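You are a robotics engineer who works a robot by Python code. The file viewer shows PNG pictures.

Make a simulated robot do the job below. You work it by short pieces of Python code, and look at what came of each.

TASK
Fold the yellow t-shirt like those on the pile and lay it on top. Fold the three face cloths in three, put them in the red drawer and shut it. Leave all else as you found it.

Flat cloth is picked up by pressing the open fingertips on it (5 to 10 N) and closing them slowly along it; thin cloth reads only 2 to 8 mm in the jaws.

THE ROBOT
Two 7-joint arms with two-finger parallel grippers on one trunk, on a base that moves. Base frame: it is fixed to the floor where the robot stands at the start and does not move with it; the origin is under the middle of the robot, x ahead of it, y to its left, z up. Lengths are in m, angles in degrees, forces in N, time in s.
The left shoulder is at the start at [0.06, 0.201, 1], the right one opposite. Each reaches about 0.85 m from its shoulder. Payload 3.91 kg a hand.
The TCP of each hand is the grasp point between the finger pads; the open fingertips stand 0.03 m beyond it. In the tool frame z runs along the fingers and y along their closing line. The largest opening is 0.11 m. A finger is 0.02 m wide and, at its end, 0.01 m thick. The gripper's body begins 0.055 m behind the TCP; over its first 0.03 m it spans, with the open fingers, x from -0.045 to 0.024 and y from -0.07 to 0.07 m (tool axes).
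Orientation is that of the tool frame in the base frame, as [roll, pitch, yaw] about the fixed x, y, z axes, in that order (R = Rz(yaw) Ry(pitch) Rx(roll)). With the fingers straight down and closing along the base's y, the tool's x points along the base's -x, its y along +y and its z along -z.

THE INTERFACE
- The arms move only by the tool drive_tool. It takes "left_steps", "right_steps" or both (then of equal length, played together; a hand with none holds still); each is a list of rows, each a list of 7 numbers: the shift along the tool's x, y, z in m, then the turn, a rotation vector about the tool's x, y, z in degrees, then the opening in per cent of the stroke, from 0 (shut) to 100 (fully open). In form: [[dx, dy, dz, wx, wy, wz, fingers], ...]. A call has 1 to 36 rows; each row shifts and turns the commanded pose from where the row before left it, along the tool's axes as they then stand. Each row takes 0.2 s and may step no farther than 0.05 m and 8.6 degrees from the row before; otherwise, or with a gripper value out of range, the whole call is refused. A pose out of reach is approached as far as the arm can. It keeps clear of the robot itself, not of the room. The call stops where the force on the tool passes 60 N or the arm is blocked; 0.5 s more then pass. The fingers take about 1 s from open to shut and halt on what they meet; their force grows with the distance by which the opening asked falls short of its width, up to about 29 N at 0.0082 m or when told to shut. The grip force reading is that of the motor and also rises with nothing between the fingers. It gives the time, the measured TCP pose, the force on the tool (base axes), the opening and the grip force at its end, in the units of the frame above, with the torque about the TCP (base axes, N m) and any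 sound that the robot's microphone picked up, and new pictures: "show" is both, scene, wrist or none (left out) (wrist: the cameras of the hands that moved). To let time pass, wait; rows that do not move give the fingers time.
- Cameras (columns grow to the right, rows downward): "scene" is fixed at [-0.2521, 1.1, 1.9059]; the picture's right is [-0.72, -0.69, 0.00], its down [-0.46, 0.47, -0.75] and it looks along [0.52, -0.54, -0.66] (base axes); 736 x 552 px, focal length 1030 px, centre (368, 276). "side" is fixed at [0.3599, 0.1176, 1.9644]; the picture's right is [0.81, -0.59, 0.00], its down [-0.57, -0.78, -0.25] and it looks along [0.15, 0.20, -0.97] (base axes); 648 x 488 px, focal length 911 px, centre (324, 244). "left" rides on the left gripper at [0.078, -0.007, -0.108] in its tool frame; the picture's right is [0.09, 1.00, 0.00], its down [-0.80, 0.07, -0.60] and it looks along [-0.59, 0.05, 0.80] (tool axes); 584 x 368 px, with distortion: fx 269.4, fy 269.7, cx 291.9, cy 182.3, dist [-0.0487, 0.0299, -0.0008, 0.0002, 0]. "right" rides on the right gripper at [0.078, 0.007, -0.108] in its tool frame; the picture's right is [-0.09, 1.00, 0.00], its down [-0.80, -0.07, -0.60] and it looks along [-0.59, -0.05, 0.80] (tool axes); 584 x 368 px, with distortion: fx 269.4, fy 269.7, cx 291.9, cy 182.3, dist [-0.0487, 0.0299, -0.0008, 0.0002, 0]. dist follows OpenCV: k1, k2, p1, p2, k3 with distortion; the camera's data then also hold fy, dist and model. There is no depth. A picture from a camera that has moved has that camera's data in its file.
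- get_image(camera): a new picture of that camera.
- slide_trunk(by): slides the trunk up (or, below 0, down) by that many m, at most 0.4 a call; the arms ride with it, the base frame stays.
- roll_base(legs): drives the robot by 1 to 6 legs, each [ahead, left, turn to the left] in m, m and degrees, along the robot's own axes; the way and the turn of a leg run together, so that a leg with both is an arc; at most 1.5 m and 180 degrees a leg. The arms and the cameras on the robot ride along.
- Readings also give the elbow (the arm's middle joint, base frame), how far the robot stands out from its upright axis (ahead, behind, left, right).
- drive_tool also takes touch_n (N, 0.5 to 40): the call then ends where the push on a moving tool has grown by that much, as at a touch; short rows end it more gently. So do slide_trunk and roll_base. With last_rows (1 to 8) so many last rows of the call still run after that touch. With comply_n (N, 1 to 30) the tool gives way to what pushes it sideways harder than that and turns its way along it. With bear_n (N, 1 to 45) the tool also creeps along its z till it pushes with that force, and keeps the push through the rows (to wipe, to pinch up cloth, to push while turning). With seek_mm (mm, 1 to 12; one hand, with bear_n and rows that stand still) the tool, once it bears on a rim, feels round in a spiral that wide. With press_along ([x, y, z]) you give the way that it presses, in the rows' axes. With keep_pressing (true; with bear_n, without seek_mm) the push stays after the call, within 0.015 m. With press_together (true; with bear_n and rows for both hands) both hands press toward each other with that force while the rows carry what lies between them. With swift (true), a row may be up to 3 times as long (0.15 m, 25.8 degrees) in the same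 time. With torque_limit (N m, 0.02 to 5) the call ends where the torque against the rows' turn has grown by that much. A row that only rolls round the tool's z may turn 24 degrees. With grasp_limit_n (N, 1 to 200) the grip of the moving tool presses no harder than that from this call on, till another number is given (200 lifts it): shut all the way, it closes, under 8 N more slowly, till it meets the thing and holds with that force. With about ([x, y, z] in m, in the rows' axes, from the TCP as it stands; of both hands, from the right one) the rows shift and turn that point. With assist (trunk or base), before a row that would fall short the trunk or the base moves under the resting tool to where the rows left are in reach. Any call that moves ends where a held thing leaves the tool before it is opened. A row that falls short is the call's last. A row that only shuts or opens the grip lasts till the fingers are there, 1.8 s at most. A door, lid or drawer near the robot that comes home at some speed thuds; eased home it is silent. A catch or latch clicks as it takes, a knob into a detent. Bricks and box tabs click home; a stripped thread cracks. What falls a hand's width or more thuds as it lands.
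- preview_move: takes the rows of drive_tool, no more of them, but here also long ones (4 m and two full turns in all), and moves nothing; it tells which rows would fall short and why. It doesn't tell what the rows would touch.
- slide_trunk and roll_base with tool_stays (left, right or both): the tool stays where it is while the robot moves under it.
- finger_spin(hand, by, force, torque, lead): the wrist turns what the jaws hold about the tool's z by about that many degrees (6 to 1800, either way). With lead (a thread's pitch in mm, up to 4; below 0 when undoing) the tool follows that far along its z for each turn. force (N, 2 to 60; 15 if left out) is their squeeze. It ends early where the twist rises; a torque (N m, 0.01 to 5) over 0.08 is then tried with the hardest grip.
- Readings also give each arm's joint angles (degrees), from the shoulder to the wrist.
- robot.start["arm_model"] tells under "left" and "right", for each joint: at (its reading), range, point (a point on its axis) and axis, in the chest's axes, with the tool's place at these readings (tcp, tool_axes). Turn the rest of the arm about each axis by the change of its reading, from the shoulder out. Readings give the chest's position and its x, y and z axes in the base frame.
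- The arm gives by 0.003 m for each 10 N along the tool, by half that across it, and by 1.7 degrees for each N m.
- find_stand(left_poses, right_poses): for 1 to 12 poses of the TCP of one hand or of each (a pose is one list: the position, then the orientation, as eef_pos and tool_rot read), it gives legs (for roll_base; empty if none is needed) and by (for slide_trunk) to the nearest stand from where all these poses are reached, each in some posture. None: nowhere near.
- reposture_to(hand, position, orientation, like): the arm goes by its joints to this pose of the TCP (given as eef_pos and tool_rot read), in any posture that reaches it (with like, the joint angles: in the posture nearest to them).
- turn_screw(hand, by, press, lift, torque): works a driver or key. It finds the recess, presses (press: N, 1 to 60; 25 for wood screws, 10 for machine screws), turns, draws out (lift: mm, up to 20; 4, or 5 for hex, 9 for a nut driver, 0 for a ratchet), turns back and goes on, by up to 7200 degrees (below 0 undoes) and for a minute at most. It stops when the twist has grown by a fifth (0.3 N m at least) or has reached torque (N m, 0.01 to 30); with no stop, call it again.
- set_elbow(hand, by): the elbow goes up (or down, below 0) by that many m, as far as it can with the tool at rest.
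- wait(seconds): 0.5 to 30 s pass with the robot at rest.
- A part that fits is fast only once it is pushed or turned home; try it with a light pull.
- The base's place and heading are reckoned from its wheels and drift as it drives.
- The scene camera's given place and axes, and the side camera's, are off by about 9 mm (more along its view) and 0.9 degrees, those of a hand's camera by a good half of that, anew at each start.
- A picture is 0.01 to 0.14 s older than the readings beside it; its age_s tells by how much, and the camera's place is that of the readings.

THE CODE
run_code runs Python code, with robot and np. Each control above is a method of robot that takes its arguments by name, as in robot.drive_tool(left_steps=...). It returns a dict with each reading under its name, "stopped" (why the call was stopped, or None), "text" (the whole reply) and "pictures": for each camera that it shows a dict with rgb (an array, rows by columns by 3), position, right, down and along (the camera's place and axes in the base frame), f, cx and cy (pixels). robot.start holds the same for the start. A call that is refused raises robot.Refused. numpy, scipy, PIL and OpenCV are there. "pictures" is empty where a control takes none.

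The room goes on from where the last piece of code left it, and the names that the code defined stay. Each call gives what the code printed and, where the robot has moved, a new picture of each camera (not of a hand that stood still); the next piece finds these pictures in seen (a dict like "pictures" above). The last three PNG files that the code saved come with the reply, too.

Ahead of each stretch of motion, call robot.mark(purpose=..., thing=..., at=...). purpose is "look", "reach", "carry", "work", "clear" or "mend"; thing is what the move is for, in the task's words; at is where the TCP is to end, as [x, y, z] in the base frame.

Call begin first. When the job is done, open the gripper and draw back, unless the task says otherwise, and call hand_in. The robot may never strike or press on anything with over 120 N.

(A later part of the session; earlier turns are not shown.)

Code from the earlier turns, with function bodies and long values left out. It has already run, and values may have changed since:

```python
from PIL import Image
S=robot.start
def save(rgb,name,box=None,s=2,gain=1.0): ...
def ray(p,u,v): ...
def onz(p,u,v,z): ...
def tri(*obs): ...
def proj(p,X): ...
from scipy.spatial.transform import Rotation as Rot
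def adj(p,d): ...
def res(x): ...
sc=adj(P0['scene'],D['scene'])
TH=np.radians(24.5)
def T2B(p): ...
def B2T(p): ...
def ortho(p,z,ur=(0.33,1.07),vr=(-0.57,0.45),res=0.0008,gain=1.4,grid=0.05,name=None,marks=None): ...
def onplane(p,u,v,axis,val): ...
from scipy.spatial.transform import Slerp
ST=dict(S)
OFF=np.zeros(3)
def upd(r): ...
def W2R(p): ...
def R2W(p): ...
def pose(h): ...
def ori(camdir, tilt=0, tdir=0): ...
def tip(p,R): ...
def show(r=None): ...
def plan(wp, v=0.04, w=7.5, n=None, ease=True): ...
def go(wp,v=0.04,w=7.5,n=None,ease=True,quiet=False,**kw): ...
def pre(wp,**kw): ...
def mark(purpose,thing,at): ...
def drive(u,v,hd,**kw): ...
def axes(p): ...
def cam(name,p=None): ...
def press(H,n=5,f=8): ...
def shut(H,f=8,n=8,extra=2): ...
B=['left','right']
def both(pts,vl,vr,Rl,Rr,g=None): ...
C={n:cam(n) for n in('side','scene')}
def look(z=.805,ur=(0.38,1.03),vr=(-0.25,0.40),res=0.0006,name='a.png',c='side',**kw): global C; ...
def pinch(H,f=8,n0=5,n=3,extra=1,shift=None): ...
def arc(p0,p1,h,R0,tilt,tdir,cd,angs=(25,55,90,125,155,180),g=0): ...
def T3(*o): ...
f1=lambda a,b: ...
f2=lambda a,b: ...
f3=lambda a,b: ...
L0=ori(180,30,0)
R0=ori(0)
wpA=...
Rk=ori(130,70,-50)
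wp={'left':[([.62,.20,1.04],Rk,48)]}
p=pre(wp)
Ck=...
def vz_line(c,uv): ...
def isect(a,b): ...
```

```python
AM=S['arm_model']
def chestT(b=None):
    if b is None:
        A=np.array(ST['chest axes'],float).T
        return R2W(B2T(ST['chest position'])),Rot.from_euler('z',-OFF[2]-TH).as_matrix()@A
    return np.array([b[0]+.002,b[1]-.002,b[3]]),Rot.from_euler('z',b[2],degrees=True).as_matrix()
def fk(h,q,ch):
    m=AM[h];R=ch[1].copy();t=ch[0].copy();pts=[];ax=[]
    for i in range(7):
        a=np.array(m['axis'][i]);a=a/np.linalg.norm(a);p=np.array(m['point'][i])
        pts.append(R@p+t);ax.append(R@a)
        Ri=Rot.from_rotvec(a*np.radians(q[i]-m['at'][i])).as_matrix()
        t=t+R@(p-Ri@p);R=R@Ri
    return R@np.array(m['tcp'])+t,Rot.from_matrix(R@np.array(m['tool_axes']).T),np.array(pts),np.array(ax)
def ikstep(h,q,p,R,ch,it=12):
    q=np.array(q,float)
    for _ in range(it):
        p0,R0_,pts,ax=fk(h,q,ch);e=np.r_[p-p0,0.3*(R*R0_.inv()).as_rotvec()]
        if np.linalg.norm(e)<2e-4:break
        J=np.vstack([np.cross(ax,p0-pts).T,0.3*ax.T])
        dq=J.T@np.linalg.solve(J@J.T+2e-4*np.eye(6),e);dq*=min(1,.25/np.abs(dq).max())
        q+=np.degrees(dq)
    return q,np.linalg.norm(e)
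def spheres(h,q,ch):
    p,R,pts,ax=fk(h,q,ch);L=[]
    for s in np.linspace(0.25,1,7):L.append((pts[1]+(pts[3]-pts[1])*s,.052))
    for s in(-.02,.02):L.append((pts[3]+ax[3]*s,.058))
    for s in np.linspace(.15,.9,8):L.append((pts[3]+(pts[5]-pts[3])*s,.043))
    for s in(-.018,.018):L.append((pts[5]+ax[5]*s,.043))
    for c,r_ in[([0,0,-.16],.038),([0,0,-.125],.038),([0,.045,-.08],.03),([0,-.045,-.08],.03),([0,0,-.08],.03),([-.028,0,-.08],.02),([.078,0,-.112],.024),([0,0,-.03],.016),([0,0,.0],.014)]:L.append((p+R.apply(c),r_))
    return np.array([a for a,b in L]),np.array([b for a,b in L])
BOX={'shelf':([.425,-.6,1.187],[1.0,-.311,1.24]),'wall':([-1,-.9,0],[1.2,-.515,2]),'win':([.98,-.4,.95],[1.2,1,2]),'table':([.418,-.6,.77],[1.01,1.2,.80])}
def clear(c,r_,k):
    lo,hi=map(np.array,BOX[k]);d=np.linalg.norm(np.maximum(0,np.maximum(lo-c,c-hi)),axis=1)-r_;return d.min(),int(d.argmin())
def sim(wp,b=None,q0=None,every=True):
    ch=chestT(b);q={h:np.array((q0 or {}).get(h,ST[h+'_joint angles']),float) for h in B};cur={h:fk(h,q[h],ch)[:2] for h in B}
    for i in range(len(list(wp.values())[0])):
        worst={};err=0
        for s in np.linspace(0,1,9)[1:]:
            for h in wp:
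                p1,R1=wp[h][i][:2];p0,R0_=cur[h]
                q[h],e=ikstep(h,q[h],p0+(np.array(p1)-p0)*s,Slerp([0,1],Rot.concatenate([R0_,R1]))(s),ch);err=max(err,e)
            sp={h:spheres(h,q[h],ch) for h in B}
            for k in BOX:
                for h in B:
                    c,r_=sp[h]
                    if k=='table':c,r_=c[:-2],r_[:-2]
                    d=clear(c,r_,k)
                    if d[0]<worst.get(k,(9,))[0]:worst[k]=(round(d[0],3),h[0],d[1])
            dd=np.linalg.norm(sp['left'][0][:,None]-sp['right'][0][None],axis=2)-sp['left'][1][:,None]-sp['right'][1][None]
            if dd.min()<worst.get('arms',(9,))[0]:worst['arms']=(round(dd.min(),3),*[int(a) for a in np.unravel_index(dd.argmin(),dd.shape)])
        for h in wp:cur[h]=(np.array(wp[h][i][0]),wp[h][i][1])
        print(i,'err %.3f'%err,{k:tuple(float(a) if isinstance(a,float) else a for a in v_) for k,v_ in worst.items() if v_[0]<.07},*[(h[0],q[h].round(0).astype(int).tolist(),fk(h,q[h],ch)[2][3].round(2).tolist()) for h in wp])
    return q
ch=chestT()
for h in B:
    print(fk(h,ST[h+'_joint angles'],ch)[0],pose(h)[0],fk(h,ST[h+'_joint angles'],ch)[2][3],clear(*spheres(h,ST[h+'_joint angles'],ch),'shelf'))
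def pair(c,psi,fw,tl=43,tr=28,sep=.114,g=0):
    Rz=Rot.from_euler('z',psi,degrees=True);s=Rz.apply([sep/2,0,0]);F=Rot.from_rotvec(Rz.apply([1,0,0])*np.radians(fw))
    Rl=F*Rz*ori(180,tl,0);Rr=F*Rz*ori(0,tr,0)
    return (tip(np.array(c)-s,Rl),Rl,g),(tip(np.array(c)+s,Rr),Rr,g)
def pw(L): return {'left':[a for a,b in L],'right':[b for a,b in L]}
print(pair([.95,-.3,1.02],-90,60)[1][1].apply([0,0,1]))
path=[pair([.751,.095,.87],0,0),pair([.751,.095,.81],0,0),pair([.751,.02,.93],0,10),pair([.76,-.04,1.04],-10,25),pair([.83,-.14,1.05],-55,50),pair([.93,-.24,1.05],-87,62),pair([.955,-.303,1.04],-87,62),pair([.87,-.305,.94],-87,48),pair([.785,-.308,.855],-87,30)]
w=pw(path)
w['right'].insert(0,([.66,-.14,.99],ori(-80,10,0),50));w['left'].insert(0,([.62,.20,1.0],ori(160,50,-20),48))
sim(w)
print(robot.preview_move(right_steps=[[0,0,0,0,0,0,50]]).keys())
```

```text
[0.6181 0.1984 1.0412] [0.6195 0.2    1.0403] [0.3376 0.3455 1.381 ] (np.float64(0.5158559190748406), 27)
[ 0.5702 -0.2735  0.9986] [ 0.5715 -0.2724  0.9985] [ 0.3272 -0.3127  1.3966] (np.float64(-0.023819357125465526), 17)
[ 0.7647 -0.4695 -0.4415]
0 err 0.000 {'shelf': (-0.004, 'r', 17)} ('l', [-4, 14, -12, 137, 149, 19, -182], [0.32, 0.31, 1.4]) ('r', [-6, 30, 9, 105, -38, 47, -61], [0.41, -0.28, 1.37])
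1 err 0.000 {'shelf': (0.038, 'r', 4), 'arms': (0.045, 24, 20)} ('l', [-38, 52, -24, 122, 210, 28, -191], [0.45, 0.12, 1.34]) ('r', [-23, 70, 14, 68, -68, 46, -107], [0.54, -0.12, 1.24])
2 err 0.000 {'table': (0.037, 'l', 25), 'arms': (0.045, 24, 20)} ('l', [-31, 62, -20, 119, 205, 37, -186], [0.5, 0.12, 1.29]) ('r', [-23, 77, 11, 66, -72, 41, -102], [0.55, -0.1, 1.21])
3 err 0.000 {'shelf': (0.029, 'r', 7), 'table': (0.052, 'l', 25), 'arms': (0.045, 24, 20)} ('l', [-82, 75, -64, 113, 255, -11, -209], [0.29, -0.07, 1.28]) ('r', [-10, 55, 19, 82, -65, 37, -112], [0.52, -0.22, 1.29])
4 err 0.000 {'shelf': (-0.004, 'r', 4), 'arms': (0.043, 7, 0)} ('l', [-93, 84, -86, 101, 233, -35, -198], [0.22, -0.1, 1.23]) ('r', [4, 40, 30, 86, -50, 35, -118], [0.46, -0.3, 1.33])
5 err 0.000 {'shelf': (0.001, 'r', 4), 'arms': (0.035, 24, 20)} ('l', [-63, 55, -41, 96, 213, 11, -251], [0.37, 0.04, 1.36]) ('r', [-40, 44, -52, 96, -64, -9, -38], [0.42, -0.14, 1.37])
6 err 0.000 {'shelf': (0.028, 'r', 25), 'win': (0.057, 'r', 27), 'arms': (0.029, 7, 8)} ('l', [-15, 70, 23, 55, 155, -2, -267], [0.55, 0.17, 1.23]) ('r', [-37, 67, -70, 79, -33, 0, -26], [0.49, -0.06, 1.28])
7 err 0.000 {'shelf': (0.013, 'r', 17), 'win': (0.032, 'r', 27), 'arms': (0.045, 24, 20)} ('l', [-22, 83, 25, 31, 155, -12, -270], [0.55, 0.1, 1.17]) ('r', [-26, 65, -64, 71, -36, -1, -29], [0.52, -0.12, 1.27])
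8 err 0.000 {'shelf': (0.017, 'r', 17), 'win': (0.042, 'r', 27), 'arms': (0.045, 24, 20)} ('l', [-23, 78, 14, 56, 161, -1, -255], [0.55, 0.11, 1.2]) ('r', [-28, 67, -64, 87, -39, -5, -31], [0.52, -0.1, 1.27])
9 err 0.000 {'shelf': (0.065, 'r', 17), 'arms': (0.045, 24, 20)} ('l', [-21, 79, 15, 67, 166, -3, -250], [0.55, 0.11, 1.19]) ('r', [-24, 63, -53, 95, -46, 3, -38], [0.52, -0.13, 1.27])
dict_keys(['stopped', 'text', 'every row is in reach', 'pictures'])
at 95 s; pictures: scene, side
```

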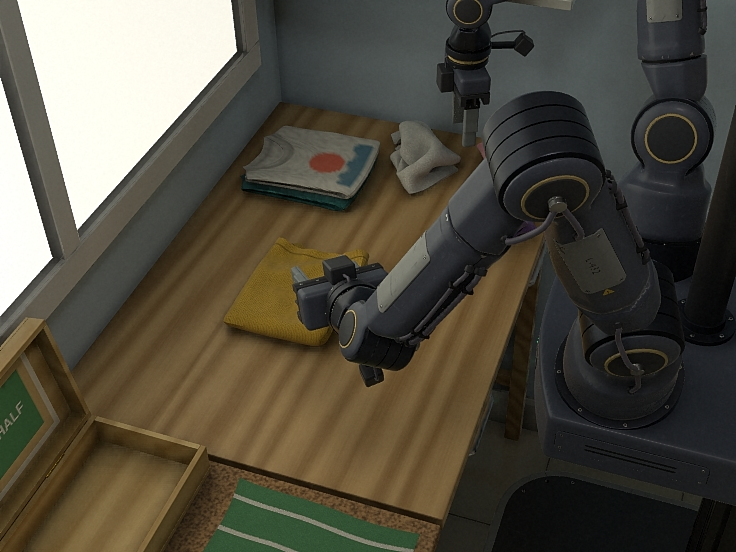

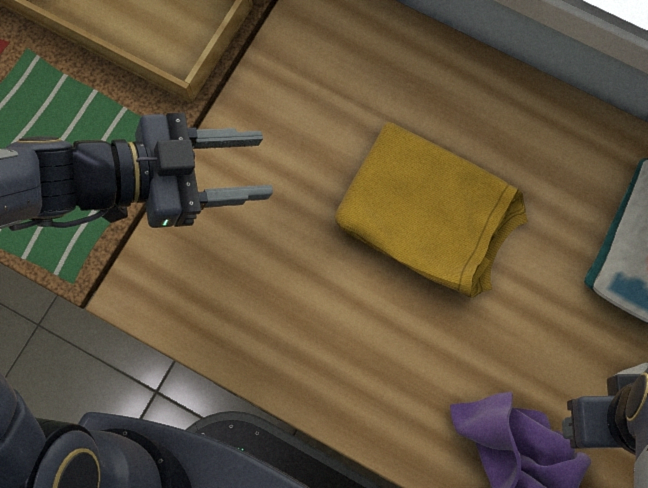

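```python
w1={'left':[([.58,.24,1.0],ori(165,25,-30),48),([.60,.22,.93],ori(180,8,0),48)],'right':[([.62,-.15,.99],ori(-120),50),([.74,.0,.93],ori(-45,8,0),48)]}
q=sim(w1)
print('trunk')
hold={h:[w1[h][-1]] for h in B}
def simbase(q,b0,b1,stay=True,n=6):
    for s in np.linspace(0,1,n+1)[1:]:
        b=np.array(b0)+(np.array(b1)-np.array(b0))*s
        if stay:
            for h in B:
                p,R=fk(h,q[h],chestT(b0 if s<=1/n+1e-9 else bp))[:2];q[h],e=ikstep(h,q[h],p,R,chestT(b))
        bp=b
        print(b.round(3),'shelf',round(clear(*spheres('right',q['right'],chestT(b)),'shelf')[0],3),q['left'].round(0),q['right'].round(0))
    return q
bA=[.184,.004,0.4,1.089];bB=[.184,.004,0.4,.81];bC=[.20,-.11,0,.81]
q=simbase(q,bA,bB)
K=dict(tl=35,tr=15)
q=sim(pw([pair([.751,.095,.87],0,0,**K),pair([.751,.095,.81],0,0,**K),pair([.745,.04,.92],0,8,**K),pair([.75,-.03,1.03],-10,30,**K),pair([.81,-.11,1.04],-55,55,**K),pair([.87,-.16,1.04],-87,70,**K)]),bB,q)
q=simbase(q,bB,bC,False,3)
q=sim(pw([pair([.94,-.302,1.03],-87,70,**K),pair([.865,-.305,.94],-87,52,**K),pair([.785,-.308,.855],-87,30,**K)]),bC,q)
```

```text
0 err 0.000 {'shelf': (-0.008, 'r', 17)} ('l', [-17, 8, -27, 127, 3, 24, -31], [0.29, 0.31, 1.41]) ('r', [-9, 28, 4, 106, -27, 54, -30], [0.4, -0.28, 1.38])
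1 err 0.000 {'shelf': (0.037, 'r', 4)} ('l', [-30, 32, -37, 119, -3, 26, 0], [0.4, 0.22, 1.39]) ('r', [-13, 58, 18, 77, -45, 56, -84], [0.52, -0.2, 1.28])
trunk
[0.184 0.004 0.4   1.042] shelf 0.031 [-37.  25. -41. 117.  -6.  35.   3.] [-13.  54.  19.  75. -43.  62. -86.]
[0.184 0.004 0.4   0.996] shelf 0.028 [-43.  19. -44. 114.  -9.  45.   6.] [-14.  50.  21.  72. -41.  68. -88.]
[0.184 0.004 0.4   0.95 ] shelf 0.029 [-48.  14. -46. 109. -12.  54.   8.] [-16.  48.  22.  68. -39.  75. -91.]
[0.184 0.004 0.4   0.903] shelf 0.044 [-52.  11. -46. 104. -15.  64.  11.] [-18.  46.  23.  62. -38.  81. -93.]
[0.184 0.004 0.4   0.856] shelf 0.075 [-55.   8. -46.  97. -16.  73.  12.] [-20.  46.  24.  55. -38.  89. -95.]
[0.184 0.004 0.4   0.81 ] shelf 0.118 [-56.   8. -45.  90. -16.  81.  12.] [-23.  47.  24.  45. -38.  97. -98.]
0 err 0.000 {'table': (0.049, 'r', 2), 'arms': (0.01, 22, 12)} ('l', [-65, 18, -43, 100, -27, 44, 36], [0.29, 0.22, 1.15]) ('r', [-35, 71, 24, 9, -49, 100, -149], [0.51, -0.06, 0.98])
1 err 0.000 {'table': (0.052, 'r', 2), 'arms': (0.017, 19, 12)} ('l', [-63, 23, -43, 107, -28, 33, 39], [0.3, 0.2, 1.14]) ('r', [-28, 65, 25, 32, -48, 87, -139], [0.52, -0.11, 0.99])
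2 err 0.000 {'table': (0.056, 'r', 1), 'arms': (0.019, 17, 12)} ('l', [-72, 26, -41, 87, -28, 59, 38], [0.29, 0.18, 1.14]) ('r', [-25, 56, 29, 26, -43, 95, -146], [0.5, -0.15, 1.03])
3 err 0.000 {'arms': (0.02, 17, 12)} ('l', [-72, 39, -38, 57, -32, 82, 18], [0.31, 0.1, 1.13]) ('r', [-14, 46, 37, 22, -32, 95, -141], [0.48, -0.22, 1.05])
4 err 0.000 {'shelf': (0.025, 'r', 11), 'arms': (0.037, 17, 13)} ('l', [-64, 33, -29, 70, -43, 44, -18], [0.32, 0.15, 1.13]) ('r', [4, 21, 29, 66, -33, 46, -96], [0.37, -0.32, 1.1])
5 err 0.000 {'shelf': (0.027, 'r', 11), 'arms': (0.054, 24, 24)} ('l', [-27, 38, 9, 62, -29, 19, -71], [0.43, 0.21, 1.09]) ('r', [-15, 21, 4, 76, -78, 38, -32], [0.36, -0.28, 1.12])
[ 0.189 -0.034  0.267  0.81 ] shelf 0.029 [-27.  38.   9.  62. -29.  19. -71.] [-15.  21.   4.  76. -78.  38. -32.]
[ 0.195 -0.072  0.133  0.81 ] shelf 0.027 [-27.  38.   9.  62. -29.  19. -71.] [-15.  21.   4.  76. -78.  38. -32.]
[ 0.2  -0.11  0.    0.81] shelf 0.014 [-27.  38.   9.  62. -29.  19. -71.] [-15.  21.   4.  76. -78.  38. -32.]
0 err 0.000 {'shelf': (0.014, 'r', 17), 'wall': (0.048, 'r', 7), 'win': (0.051, 'r', 27), 'arms': (0.059, 24, 24)} ('l', [-26, 50, 13, 44, -28, 24, -77], [0.49, 0.05, 1.05]) ('r', [-10, 30, 5, 63, -72, 35, -41], [0.43, -0.39, 1.1])
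1 err 0.000 {'shelf': (0.022, 'r', 8), 'wall': (0.033, 'r', 7), 'win': (0.059, 'r', 27), 'arms': (0.059, 24, 24)} ('l', [-27, 42, 10, 65, -24, 26, -64], [0.46, 0.08, 1.08]) ('r', [-7, 23, 8, 79, -63, 44, -49], [0.39, -0.41, 1.11])
2 err 0.000 {'shelf': (0.024, 'r', 8), 'wall': (0.026, 'r', 7), 'arms': (0.059, 24, 24)} ('l', [-25, 40, 13, 76, -15, 34, -59], [0.46, 0.09, 1.08]) ('r', [-5, 21, 10, 86, -51, 58, -59], [0.38, -0.41, 1.11])
at 95 s; pictures: none, as the robot has not moved
```

```python
for zt,tl,tr in[(1.089,20,5),(1.089,30,8),(1.0,25,8),(1.0,32,10),(.95,30,10)]:
    print('---',zt,tl,tr)
    K=dict(tl=tl,tr=tr,sep=.118)
    import io,contextlib
    with contextlib.redirect_stdout(io.StringIO()):
        q=sim(w1);b_=[.184,.004,.4,zt];q=simbase(q,bA,b_)
    q=sim(pw([pair([.751,.095,.87],0,0,**K),pair([.751,.095,.81],0,0,**K),pair([.745,.04,.92],0,5,**K),pair([.75,.0,1.02],-15,10,**K),pair([.76,-.02,1.04],-87,15,**K)]),b_,q)
```

```text
--- 1.089 20 5
0 err 0.000 {'shelf': (0.045, 'r', 7), 'arms': (0.031, 17, 13)} ('l', [-42, 51, -34, 108, 4, 14, 14], [0.44, 0.11, 1.35]) ('r', [-19, 83, 26, 36, -49, 74, -137], [0.56, -0.11, 1.17])
1 err 0.000 {'arms': (0.032, 17, 13)} ('l', [-36, 59, -30, 107, 5, 6, 14], [0.48, 0.1, 1.31]) ('r', [-18, 88, 25, 35, -50, 69, -137], [0.57, -0.1, 1.14])
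2 err 0.000 {'shelf': (0.057, 'r', 7), 'arms': (0.036, 17, 13)} ('l', [-58, 53, -43, 102, 5, 27, 22], [0.39, 0.06, 1.36]) ('r', [-11, 69, 29, 52, -47, 70, -138], [0.56, -0.18, 1.22])
3 err 0.000 {'shelf': (0.011, 'r', 7), 'arms': (0.038, 17, 13)} ('l', [-64, 44, -44, 95, -3, 42, 12], [0.35, 0.09, 1.39]) ('r', [-6, 56, 31, 56, -41, 74, -129], [0.53, -0.23, 1.28])
4 err 0.000 {'shelf': (0.011, 'r', 7), 'arms': (0.028, 24, 24)} ('l', [-21, 36, -5, 83, -1, 47, -75], [0.43, 0.23, 1.37]) ('r', [-14, 40, 13, 77, -41, 65, -52], [0.46, -0.24, 1.35])
--- 1.089 30 8
0 err 0.000 {'shelf': (0.046, 'r', 7), 'arms': (0.064, 17, 13)} ('l', [-46, 53, -38, 115, 6, -2, 15], [0.43, 0.09, 1.35]) ('r', [-19, 80, 25, 42, -51, 70, -134], [0.56, -0.12, 1.18])
1 err 0.000 {'arms': (0.065, 17, 13)} ('l', [-40, 62, -33, 114, 6, -11, 16], [0.47, 0.08, 1.31]) ('r', [-18, 86, 24, 41, -52, 65, -133], [0.57, -0.11, 1.15])
2 err 0.000 {'shelf': (0.052, 'r', 7), 'arms': (0.066, 24, 24)} ('l', [-66, 56, -49, 110, 11, 13, 20], [0.36, 0.03, 1.35]) ('r', [-11, 68, 29, 57, -48, 66, -135], [0.55, -0.19, 1.23])
3 err 0.000 {'shelf': (0.012, 'r', 7), 'arms': (0.065, 24, 24)} ('l', [-72, 45, -52, 104, 1, 27, 10], [0.32, 0.07, 1.39]) ('r', [-7, 55, 30, 60, -43, 71, -126], [0.52, -0.24, 1.28])
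4 err 0.000 {'shelf': (0.015, 'r', 7), 'arms': (0.041, 24, 24)} ('l', [-8, 35, 7, 85, 4, 44, -84], [0.44, 0.27, 1.36]) ('r', [-16, 41, 12, 77, -43, 67, -50], [0.46, -0.23, 1.35])
--- 1.0 25 8
0 err 0.000 {'shelf': (0.037, 'r', 7), 'arms': (0.036, 17, 12)} ('l', [-51, 39, -41, 110, -6, 21, 22], [0.38, 0.14, 1.3]) ('r', [-22, 74, 27, 37, -48, 79, -137], [0.55, -0.11, 1.13])
1 err 0.000 {'arms': (0.037, 17, 12)} ('l', [-46, 47, -37, 112, -4, 11, 22], [0.41, 0.12, 1.28]) ('r', [-20, 78, 26, 41, -50, 73, -135], [0.56, -0.12, 1.11])
2 err 0.000 {'shelf': (0.06, 'r', 7), 'arms': (0.036, 17, 12)} ('l', [-66, 42, -47, 102, -6, 35, 29], [0.34, 0.09, 1.31]) ('r', [-14, 62, 30, 50, -45, 77, -138], [0.54, -0.18, 1.17])
3 err 0.000 {'shelf': (0.022, 'r', 7), 'arms': (0.038, 17, 12)} ('l', [-68, 35, -44, 90, -11, 50, 16], [0.32, 0.13, 1.32]) ('r', [-12, 52, 31, 47, -40, 84, -130], [0.51, -0.22, 1.21])
4 err 0.000 {'shelf': (0.007, 'r', 7), 'arms': (0.032, 24, 24)} ('l', [-24, 32, -9, 74, 6, 59, -79], [0.4, 0.23, 1.3]) ('r', [-18, 38, 15, 65, -41, 80, -56], [0.45, -0.23, 1.27])
--- 1.0 32 10
0 err 0.000 {'shelf': (0.037, 'r', 7), 'arms': (0.057, 17, 12)} ('l', [-57, 41, -45, 115, -8, 10, 26], [0.36, 0.12, 1.3]) ('r', [-22, 73, 26, 41, -49, 77, -135], [0.55, -0.12, 1.14])
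1 err 0.000 {'table': (0.065, 'l', 25), 'arms': (0.059, 17, 12)} ('l', [-51, 49, -41, 117, -6, -1, 28], [0.41, 0.09, 1.28]) ('r', [-20, 77, 25, 44, -51, 70, -133], [0.55, -0.12, 1.11])
2 err 0.000 {'shelf': (0.055, 'r', 7), 'arms': (0.056, 17, 12)} ('l', [-72, 44, -52, 108, -6, 25, 32], [0.32, 0.08, 1.3]) ('r', [-14, 61, 30, 53, -46, 74, -137], [0.53, -0.19, 1.18])
3 err 0.000 {'shelf': (0.019, 'r', 7), 'arms': (0.058, 17, 12)} ('l', [-74, 34, -50, 97, -12, 40, 18], [0.3, 0.13, 1.33]) ('r', [-11, 51, 31, 50, -41, 81, -129], [0.5, -0.22, 1.22])
4 err 0.000 {'shelf': (0.01, 'r', 7), 'arms': (0.041, 24, 24)} ('l', [-18, 31, -5, 76, 12, 57, -85], [0.41, 0.25, 1.29]) ('r', [-20, 39, 14, 65, -42, 82, -55], [0.45, -0.22, 1.27])
--- 0.95 30 10
0 err 0.000 {'shelf': (0.04, 'r', 7), 'arms': (0.041, 17, 12)} ('l', [-58, 33, -45, 111, -14, 23, 29], [0.34, 0.15, 1.27]) ('r', [-24, 71, 27, 35, -48, 83, -138], [0.54, -0.11, 1.1])
1 err 0.000 {'arms': (0.043, 17, 12)} ('l', [-53, 41, -42, 114, -13, 11, 30], [0.38, 0.13, 1.25]) ('r', [-22, 73, 26, 42, -49, 75, -135], [0.55, -0.12, 1.08])
2 err 0.000 {'arms': (0.04, 17, 12)} ('l', [-70, 37, -48, 102, -14, 37, 35], [0.31, 0.12, 1.27]) ('r', [-16, 59, 30, 47, -45, 81, -139], [0.52, -0.18, 1.14])
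3 err 0.000 {'shelf': (0.041, 'r', 7), 'arms': (0.041, 17, 12)} ('l', [-70, 30, -43, 89, -16, 53, 18], [0.3, 0.16, 1.28]) ('r', [-15, 51, 30, 40, -41, 90, -132], [0.5, -0.2, 1.17])
4 err 0.000 {'shelf': (0.021, 'r', 7), 'arms': (0.038, 24, 24)} ('l', [-24, 30, -10, 68, 12, 66, -81], [0.4, 0.24, 1.25]) ('r', [-22, 39, 15, 56, -43, 90, -59], [0.44, -0.21, 1.22])
at 95 s; pictures: none, as the robot has not moved
```

```python
w1={'left':[([.59,.24,1.04],ori(150,40,-40),48),([.58,.24,1.05],ori(170,14,-20),48),([.60,.22,1.06],ori(180,10,0),48)],'right':[([.572,-.20,1.0],ori(-145),52),([.62,-.05,1.02],ori(-100,3,0),50),([.735,.05,1.05],ori(-45,10,0),48)]}
q=sim(w1);q=simbase(q,bA,[.184,.004,.4,.95],False,3)
p=pre(w1)
if 'every row is in reach' in p['text']:
    mark('reach','yellow t-shirt',[0.81,0.095,0.84])
    r=go(w1,v=0.035)
    print(clear(*spheres('right',ST['right_joint angles'],chestT()),'shelf'))
```

```text
0 err 0.000 {'shelf': (-0.015, 'r', 17)} ('l', [5, 3, -12, 126, 35, 29, -80], [0.26, 0.32, 1.41]) ('r', [-7, 17, -1, 116, -25, 52, -12], [0.35, -0.3, 1.4])
1 err 0.000 {'shelf': (0.052, 'r', 13)} ('l', [-10, 5, -9, 118, -20, 46, 1], [0.27, 0.31, 1.41]) ('r', [-18, 32, 12, 101, -30, 59, -33], [0.42, -0.24, 1.38])
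2 err 0.000 {'shelf': (0.058, 'r', 4)} ('l', [-15, 10, -8, 112, -25, 53, 20], [0.3, 0.3, 1.41]) ('r', [-21, 53, 22, 67, -42, 72, -85], [0.5, -0.18, 1.31])
[0.184 0.004 0.4   1.043] shelf 0.062 [-15.  10.  -8. 112. -25.  53.  20.] [-21.  53.  22.  67. -42.  72. -85.]
[0.184 0.004 0.4   0.996] shelf 0.061 [-15.  10.  -8. 112. -25.  53.  20.] [-21.  53.  22.  67. -42.  72. -85.]
[0.184 0.004 0.4   0.95 ] shelf 0.063 [-15.  10.  -8. 112. -25.  53.  20.] [-21.  53.  22.  67. -42.  72. -85.]
20 rows
every row is in reach
stopped: None | t 99.1
left tcp [0.6005 0.2213 1.0596] tip [0.6056 0.2211 1.03  ] x [-0.99  0.   -0.17] z [ 0.17 -0.   -0.99] gap 0.0519 F [ 0.3 -0.5  0. ] q [-14.0, 10.3, -6.6, 111.6, -24.6, 53.2, 19.4] elb [0.3  0.31 1.41]
right tcp [0.7348 0.05   1.0494] tip [0.74   0.0501 1.0199] x [ 0.7  -0.71  0.12] z [ 0.17  0.   -0.98] gap 0.0538 F [-0.4 -0.1  0.1] q [-20.7, 51.9, 21.5, 67.8, -41.5, 71.2, -84.7] elb [ 0.49 -0.18  1.32]
base [0.1837 0.0037] 0.4 chest z 1.0889 out [0.6, 0.29, 0.37, 0.29]
(np.float64(0.07431814502301695), 3)
at 99 s; pictures: scene, right, left, side
```

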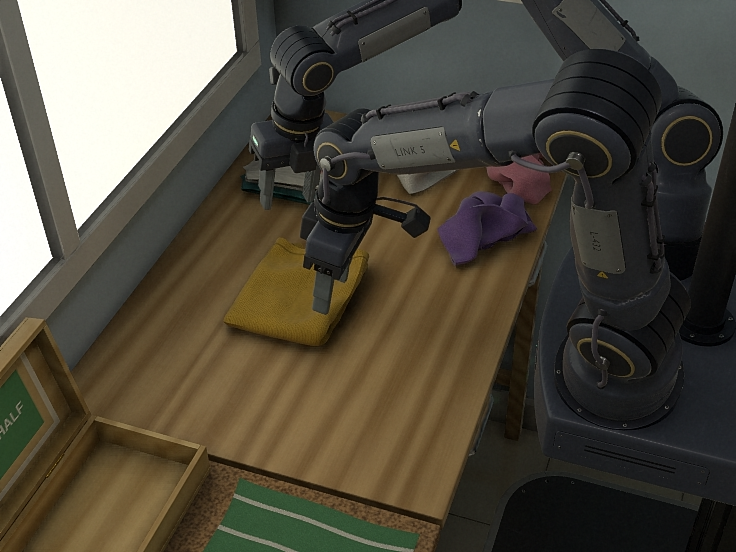

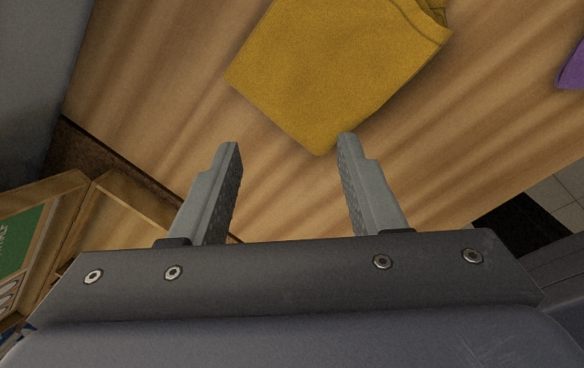

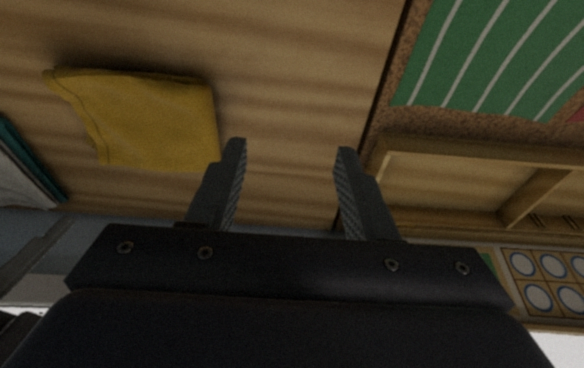

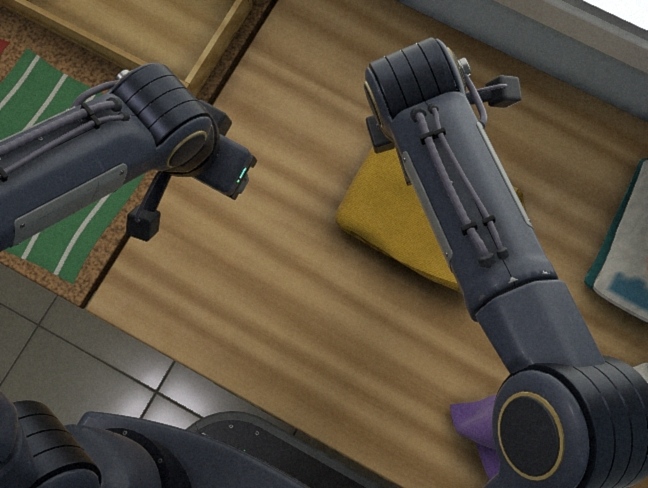

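```python
r=upd(robot.slide_trunk(by=-0.135));show(r)
K=dict(tl=30,tr=10,sep=.114)
w=pw([pair([.752,.094,.862],0,0,g=48,**K),pair([.752,.094,.842],0,0,g=48,**K)])
sim(w);p=pre(w)
if 'every row is in reach' in p['text']:
    r=go(w,v=0.03)
```

```text
stopped: None | t 101.2
left tcp [0.6004 0.2208 0.9251] tip [0.6054 0.2206 0.8955] x [-0.99  0.   -0.17] z [ 0.17 -0.01 -0.99] gap 0.0519 F [ 0.6 -0.3 -0.2] q [-15.1, 10.2, -7.7, 111.6, -24.3, 53.3, 19.2] elb [0.3  0.3  1.27]
right tcp [0.7352 0.0501 0.9156] tip [0.7404 0.0502 0.8861] x [ 0.7  -0.71  0.12] z [ 0.18  0.   -0.98] gap 0.0538 F [-0.3 -0.1 -0.3] q [-20.7, 51.9, 21.6, 67.5, -41.5, 71.4, -84.7] elb [ 0.49 -0.18  1.18]
base [0.1837 0.0037] 0.4 chest z 0.9534 out [0.6, 0.29, 0.37, 0.29]
0 err 0.000 {'shelf': (0.069, 'r', 7), 'arms': (0.043, 18, 13)} ('l', [-34, 28, -14, 111, -50, 29, 59], [0.37, 0.22, 1.26]) ('r', [-23, 71, 27, 38, -48, 81, -137], [0.54, -0.12, 1.1])
1 err 0.000 {'arms': (0.043, 18, 13)} ('l', [-35, 31, -16, 112, -53, 25, 63], [0.38, 0.21, 1.26]) ('r', [-22, 71, 27, 40, -49, 79, -136], [0.54, -0.12, 1.1])
8 rows
every row is in reach
stopped: None | t 103.5
left tcp [0.6795 0.0941 0.8663] tip [0.6946 0.0943 0.8404] x [-0.86  0.   -0.5 ] z [ 0.5   0.01 -0.86] gap 0.0519 F [ 1.4 -0.8  0.7] q [-36.7, 30.9, -17.4, 112.5, -53.1, 24.5, 63.9] elb [0.38 0.21 1.26]
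right tcp [0.8033 0.094  0.8704] tip [0.8086 0.0939 0.8409] x [ 0.98 -0.    0.18] z [ 0.18 -0.   -0.98] gap 0.0538 F [-0.6  0.4  0.3] q [-22.5, 70.5, 25.4, 41.6, -47.8, 77.6, -135.3] elb [ 0.54 -0.12  1.1 ]
base [0.1838 0.0037] 0.4 chest z 0.9534 out [0.7, 0.29, 0.3, 0.29]
at 103 s; pictures: scene, right, left, side
```

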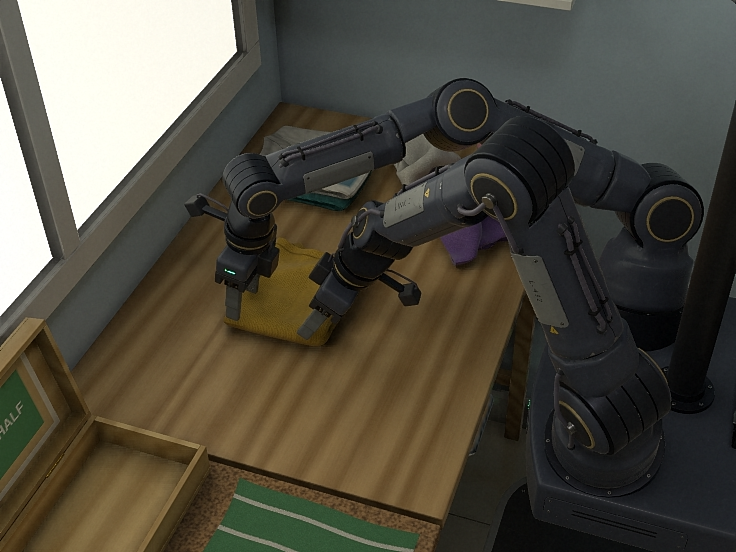

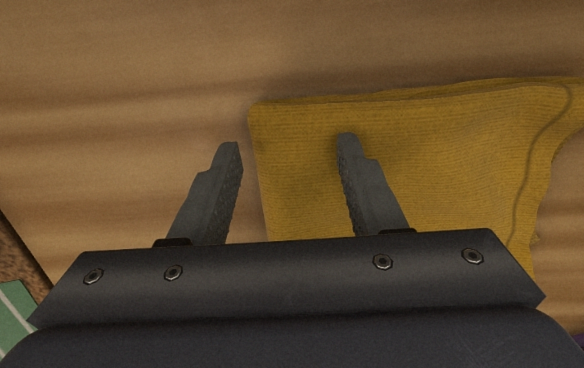

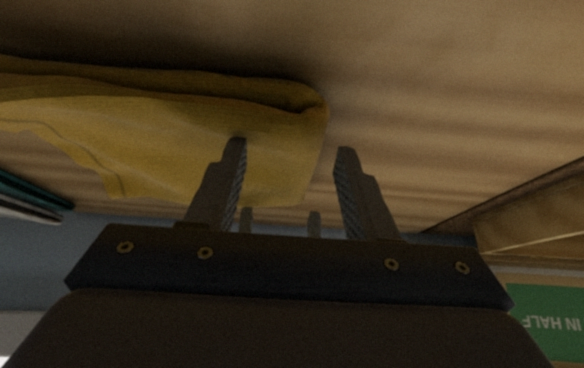

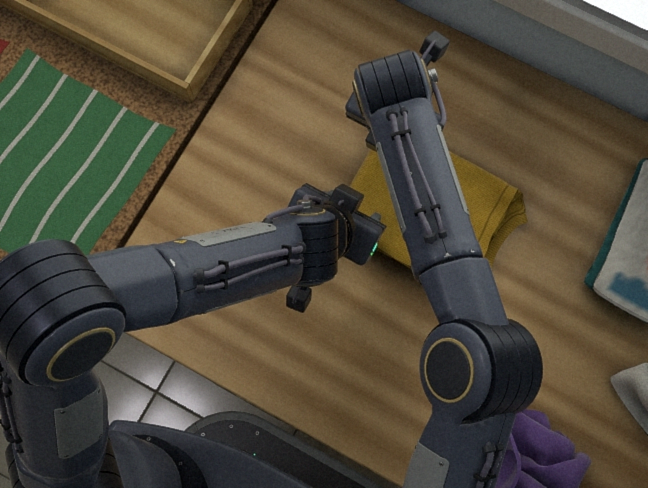

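```python
a,b=pair([.755,.094,.812],0,0,g=48,**K)
a=(a[0]+[0,0,.003],a[1],48)
r=go({'left':[a],'right':[b]},v=0.012,quiet=True);show(r)
r=pinch(B,8,6,3)
C['scene']=cam('scene');save(C['scene']['rgb'],'b.png',(200,220,400,370),6,1.5)
```

```text
stopped: None | t 105.2
left tcp [0.6836 0.0934 0.8417] tip [0.6985 0.0934 0.8157] x [-0.87  0.   -0.5 ] z [ 0.5  -0.   -0.87] gap 0.0519 F [ 0.4 -0.6  2.2] q [-36.9, 34.9, -19.9, 112.6, -55.5, 19.9, 67.2] elb [0.4  0.19 1.25]
right tcp [0.8068 0.0935 0.8419] tip [0.8121 0.0934 0.8124] x [ 0.98 -0.    0.18] z [ 0.18 -0.   -0.98] gap 0.0538 F [-0.6  0.1  1.3] q [-21.5, 72.6, 24.6, 42.5, -48.2, 74.6, -134.8] elb [ 0.54 -0.12  1.09]
base [0.1837 0.0037] 0.4 chest z 0.9534 out [0.7, 0.29, 0.3, 0.29]
stopped: None | t 109.4
left tcp [0.6874 0.0922 0.8386] tip [0.7025 0.0919 0.8127] x [-0.86  0.   -0.5 ] z [ 0.5  -0.01 -0.86] gap 0.0083 F [ 2.2 -2.4  9.1] q [-36.6, 35.8, -20.3, 112.2, -55.9, 18.5, 67.4] elb [0.4  0.19 1.25]
right tcp [0.8083 0.0926 0.8395] tip [0.8135 0.0925 0.81  ] x [0.98 0.   0.18] z [ 0.18 -0.   -0.98] gap 0.0087 F [-1.5 -1.4  8. ] q [-21.5, 73.2, 24.5, 41.7, -48.2, 74.7, -135.3] elb [ 0.55 -0.12  1.09]
base [0.1838 0.0037] 0.4 chest z 0.9535 out [0.7, 0.29, 0.3, 0.29]
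grip 29.1 20.1
at 110 s; pictures: scene, right, left, side, b.png
```

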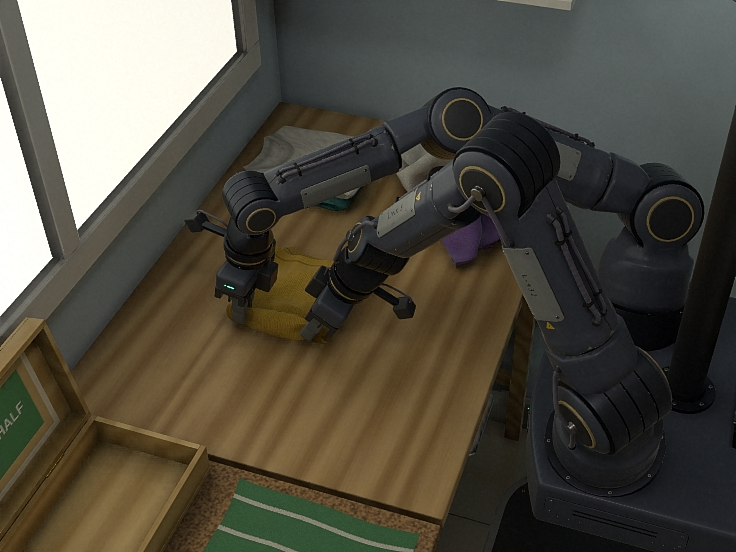

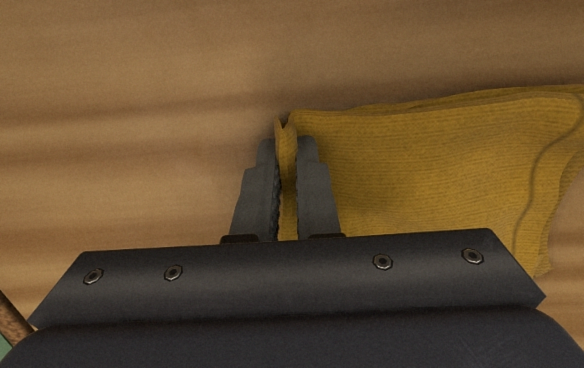

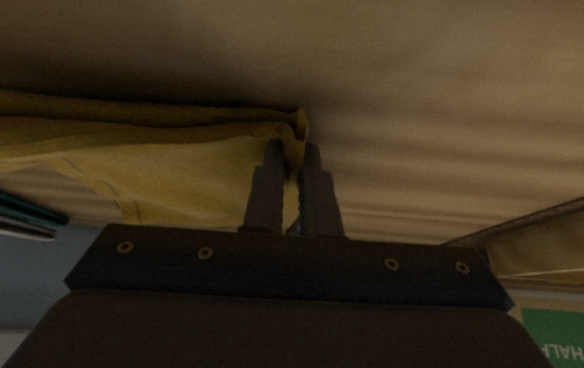

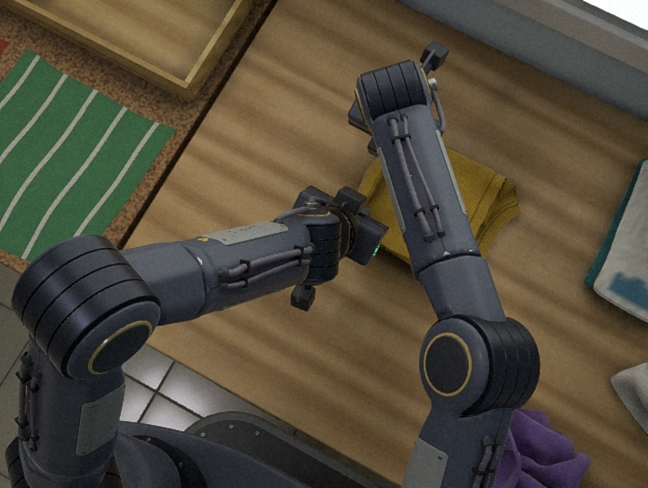

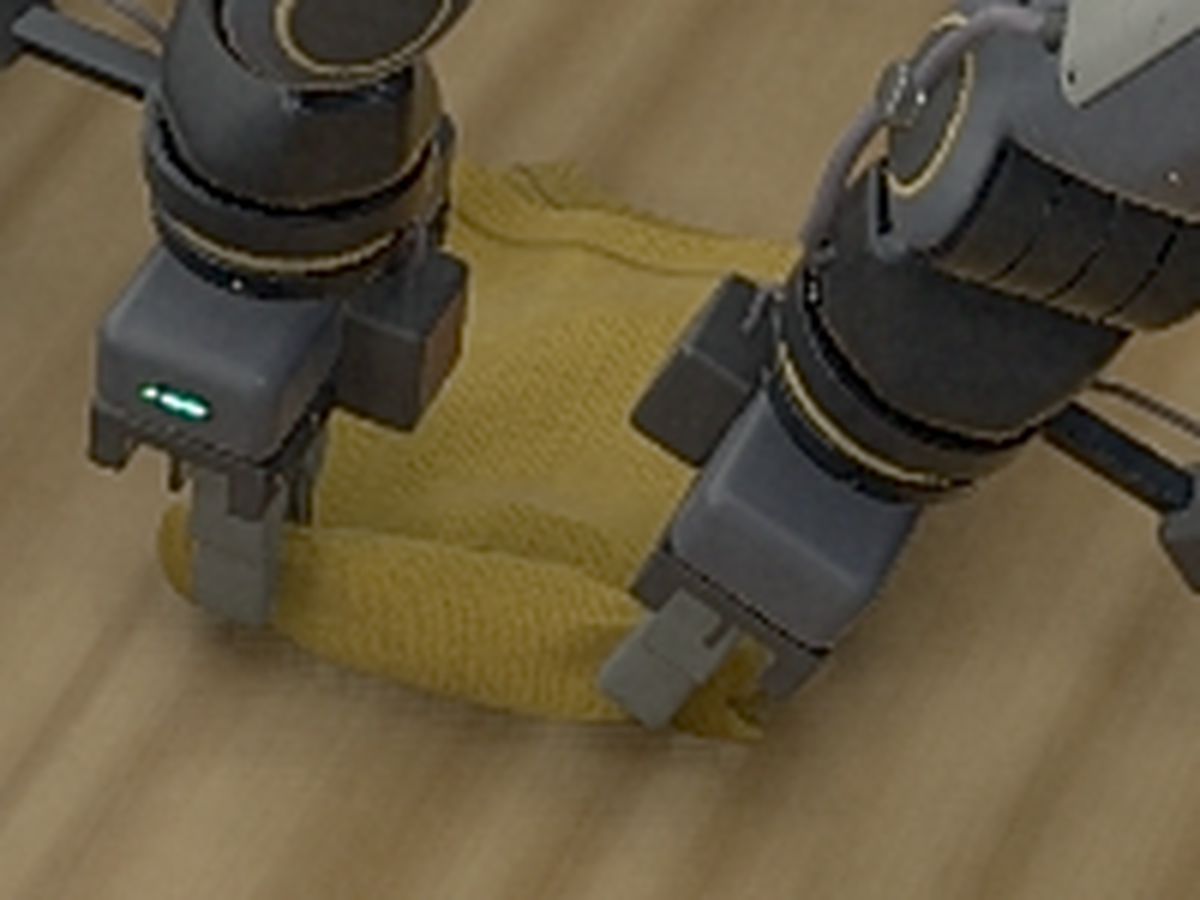

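```python
show()
K=dict(tl=30,tr=10,sep=.112)
w=pw([pair([.752,.07,.87],0,2,**K),pair([.745,.04,.96],0,8,**K),pair([.755,.04,1.025],-15,18,**K),pair([.785,.03,1.04],-50,32,**K),pair([.82,.0,1.04],-87,45,**K)])
sim(w);p=pre(w,v=0.022,w=5)
if 'every row is in reach' in p['text']:
    mark('carry','yellow t-shirt',[0.77,-0.365,0.88])
    r=go(w,v=0.022,w=5)
    print(ST['left_gripper_force'],ST['right_gripper_force'])
    C['scene']=cam('scene');save(C['scene']['rgb'],'b.png',(170,100,420,330),4.5,1.5)
```

```text
left tcp [0.6874 0.0922 0.8386] tip [0.7025 0.0919 0.8127] x [-0.86  0.   -0.5 ] z [ 0.5  -0.01 -0.86] gap 0.0083 F [ 2.2 -2.4  9.1] q [-36.6, 35.8, -20.3, 112.2, -55.9, 18.5, 67.4] elb [0.4  0.19 1.25]
right tcp [0.8083 0.0926 0.8395] tip [0.8135 0.0925 0.81  ] x [0.98 0.   0.18] z [ 0.18 -0.   -0.98] gap 0.0087 F [-1.5 -1.4  8. ] q [-21.5, 73.2, 24.5, 41.7, -48.2, 74.7, -135.3] elb [ 0.55 -0.12  1.09]
base [0.1838 0.0037] 0.4 chest z 0.9535 out [0.7, 0.29, 0.3, 0.29]
0 err 0.000 {'arms': (0.041, 18, 13)} ('l', [-38, 30, -14, 108, -49, 33, 61], [0.38, 0.2, 1.26]) ('r', [-20, 66, 27, 44, -46, 78, -137], [0.54, -0.15, 1.12])
1 err 0.000 {'shelf': (0.066, 'r', 7), 'arms': (0.033, 18, 13)} ('l', [-45, 27, -9, 96, -44, 54, 54], [0.35, 0.2, 1.27]) ('r', [-17, 57, 31, 44, -41, 83, -141], [0.52, -0.18, 1.16])
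2 err 0.000 {'shelf': (0.04, 'r', 7), 'arms': (0.037, 18, 13)} ('l', [-43, 23, -6, 90, -45, 61, 32], [0.34, 0.22, 1.28]) ('r', [-15, 51, 32, 42, -37, 83, -129], [0.5, -0.2, 1.18])
3 err 0.000 {'shelf': (-0.004, 'r', 7), 'arms': (0.051, 24, 24)} ('l', [-30, 19, -1, 93, -44, 42, -11], [0.34, 0.26, 1.27]) ('r', [-13, 38, 24, 63, -40, 61, -89], [0.45, -0.24, 1.22])
4 err 0.000 {'shelf': (-0.004, 'r', 7), 'arms': (0.05, 24, 24)} ('l', [3, 27, 26, 84, -19, 29, -79], [0.4, 0.31, 1.23]) ('r', [-28, 34, 5, 76, -61, 55, -36], [0.41, -0.21, 1.25])
28 rows
every row is in reach
stopped: None | t 117.1
left tcp [0.7992 0.0705 1.0536] tip [0.8183 0.0566 1.0351] x [ 0.3   0.89 -0.36] z [ 0.64 -0.46 -0.62] gap 0.0074 F [ 0.5 -1.  -0.2] q [2.4, 27.5, 25.9, 84.3, -19.6, 28.9, -77.2] elb [0.4  0.31 1.23]
right tcp [ 0.8025 -0.0512  1.0565] tip [ 0.8236 -0.0553  1.0356] x [-0.07 -0.99  0.13] z [ 0.7  -0.14 -0.7 ] gap 0.008 F [-0.5  0.8 -0.5] q [-28.0, 33.7, 4.5, 76.8, -60.8, 54.8, -35.0] elb [ 0.41 -0.21  1.25]
base [0.1838 0.0037] 0.4 chest z 0.9546 out [0.65, 0.29, 0.39, 0.3]
26.3 18.9
at 117 s; pictures: scene, right, left, side, b.png
```

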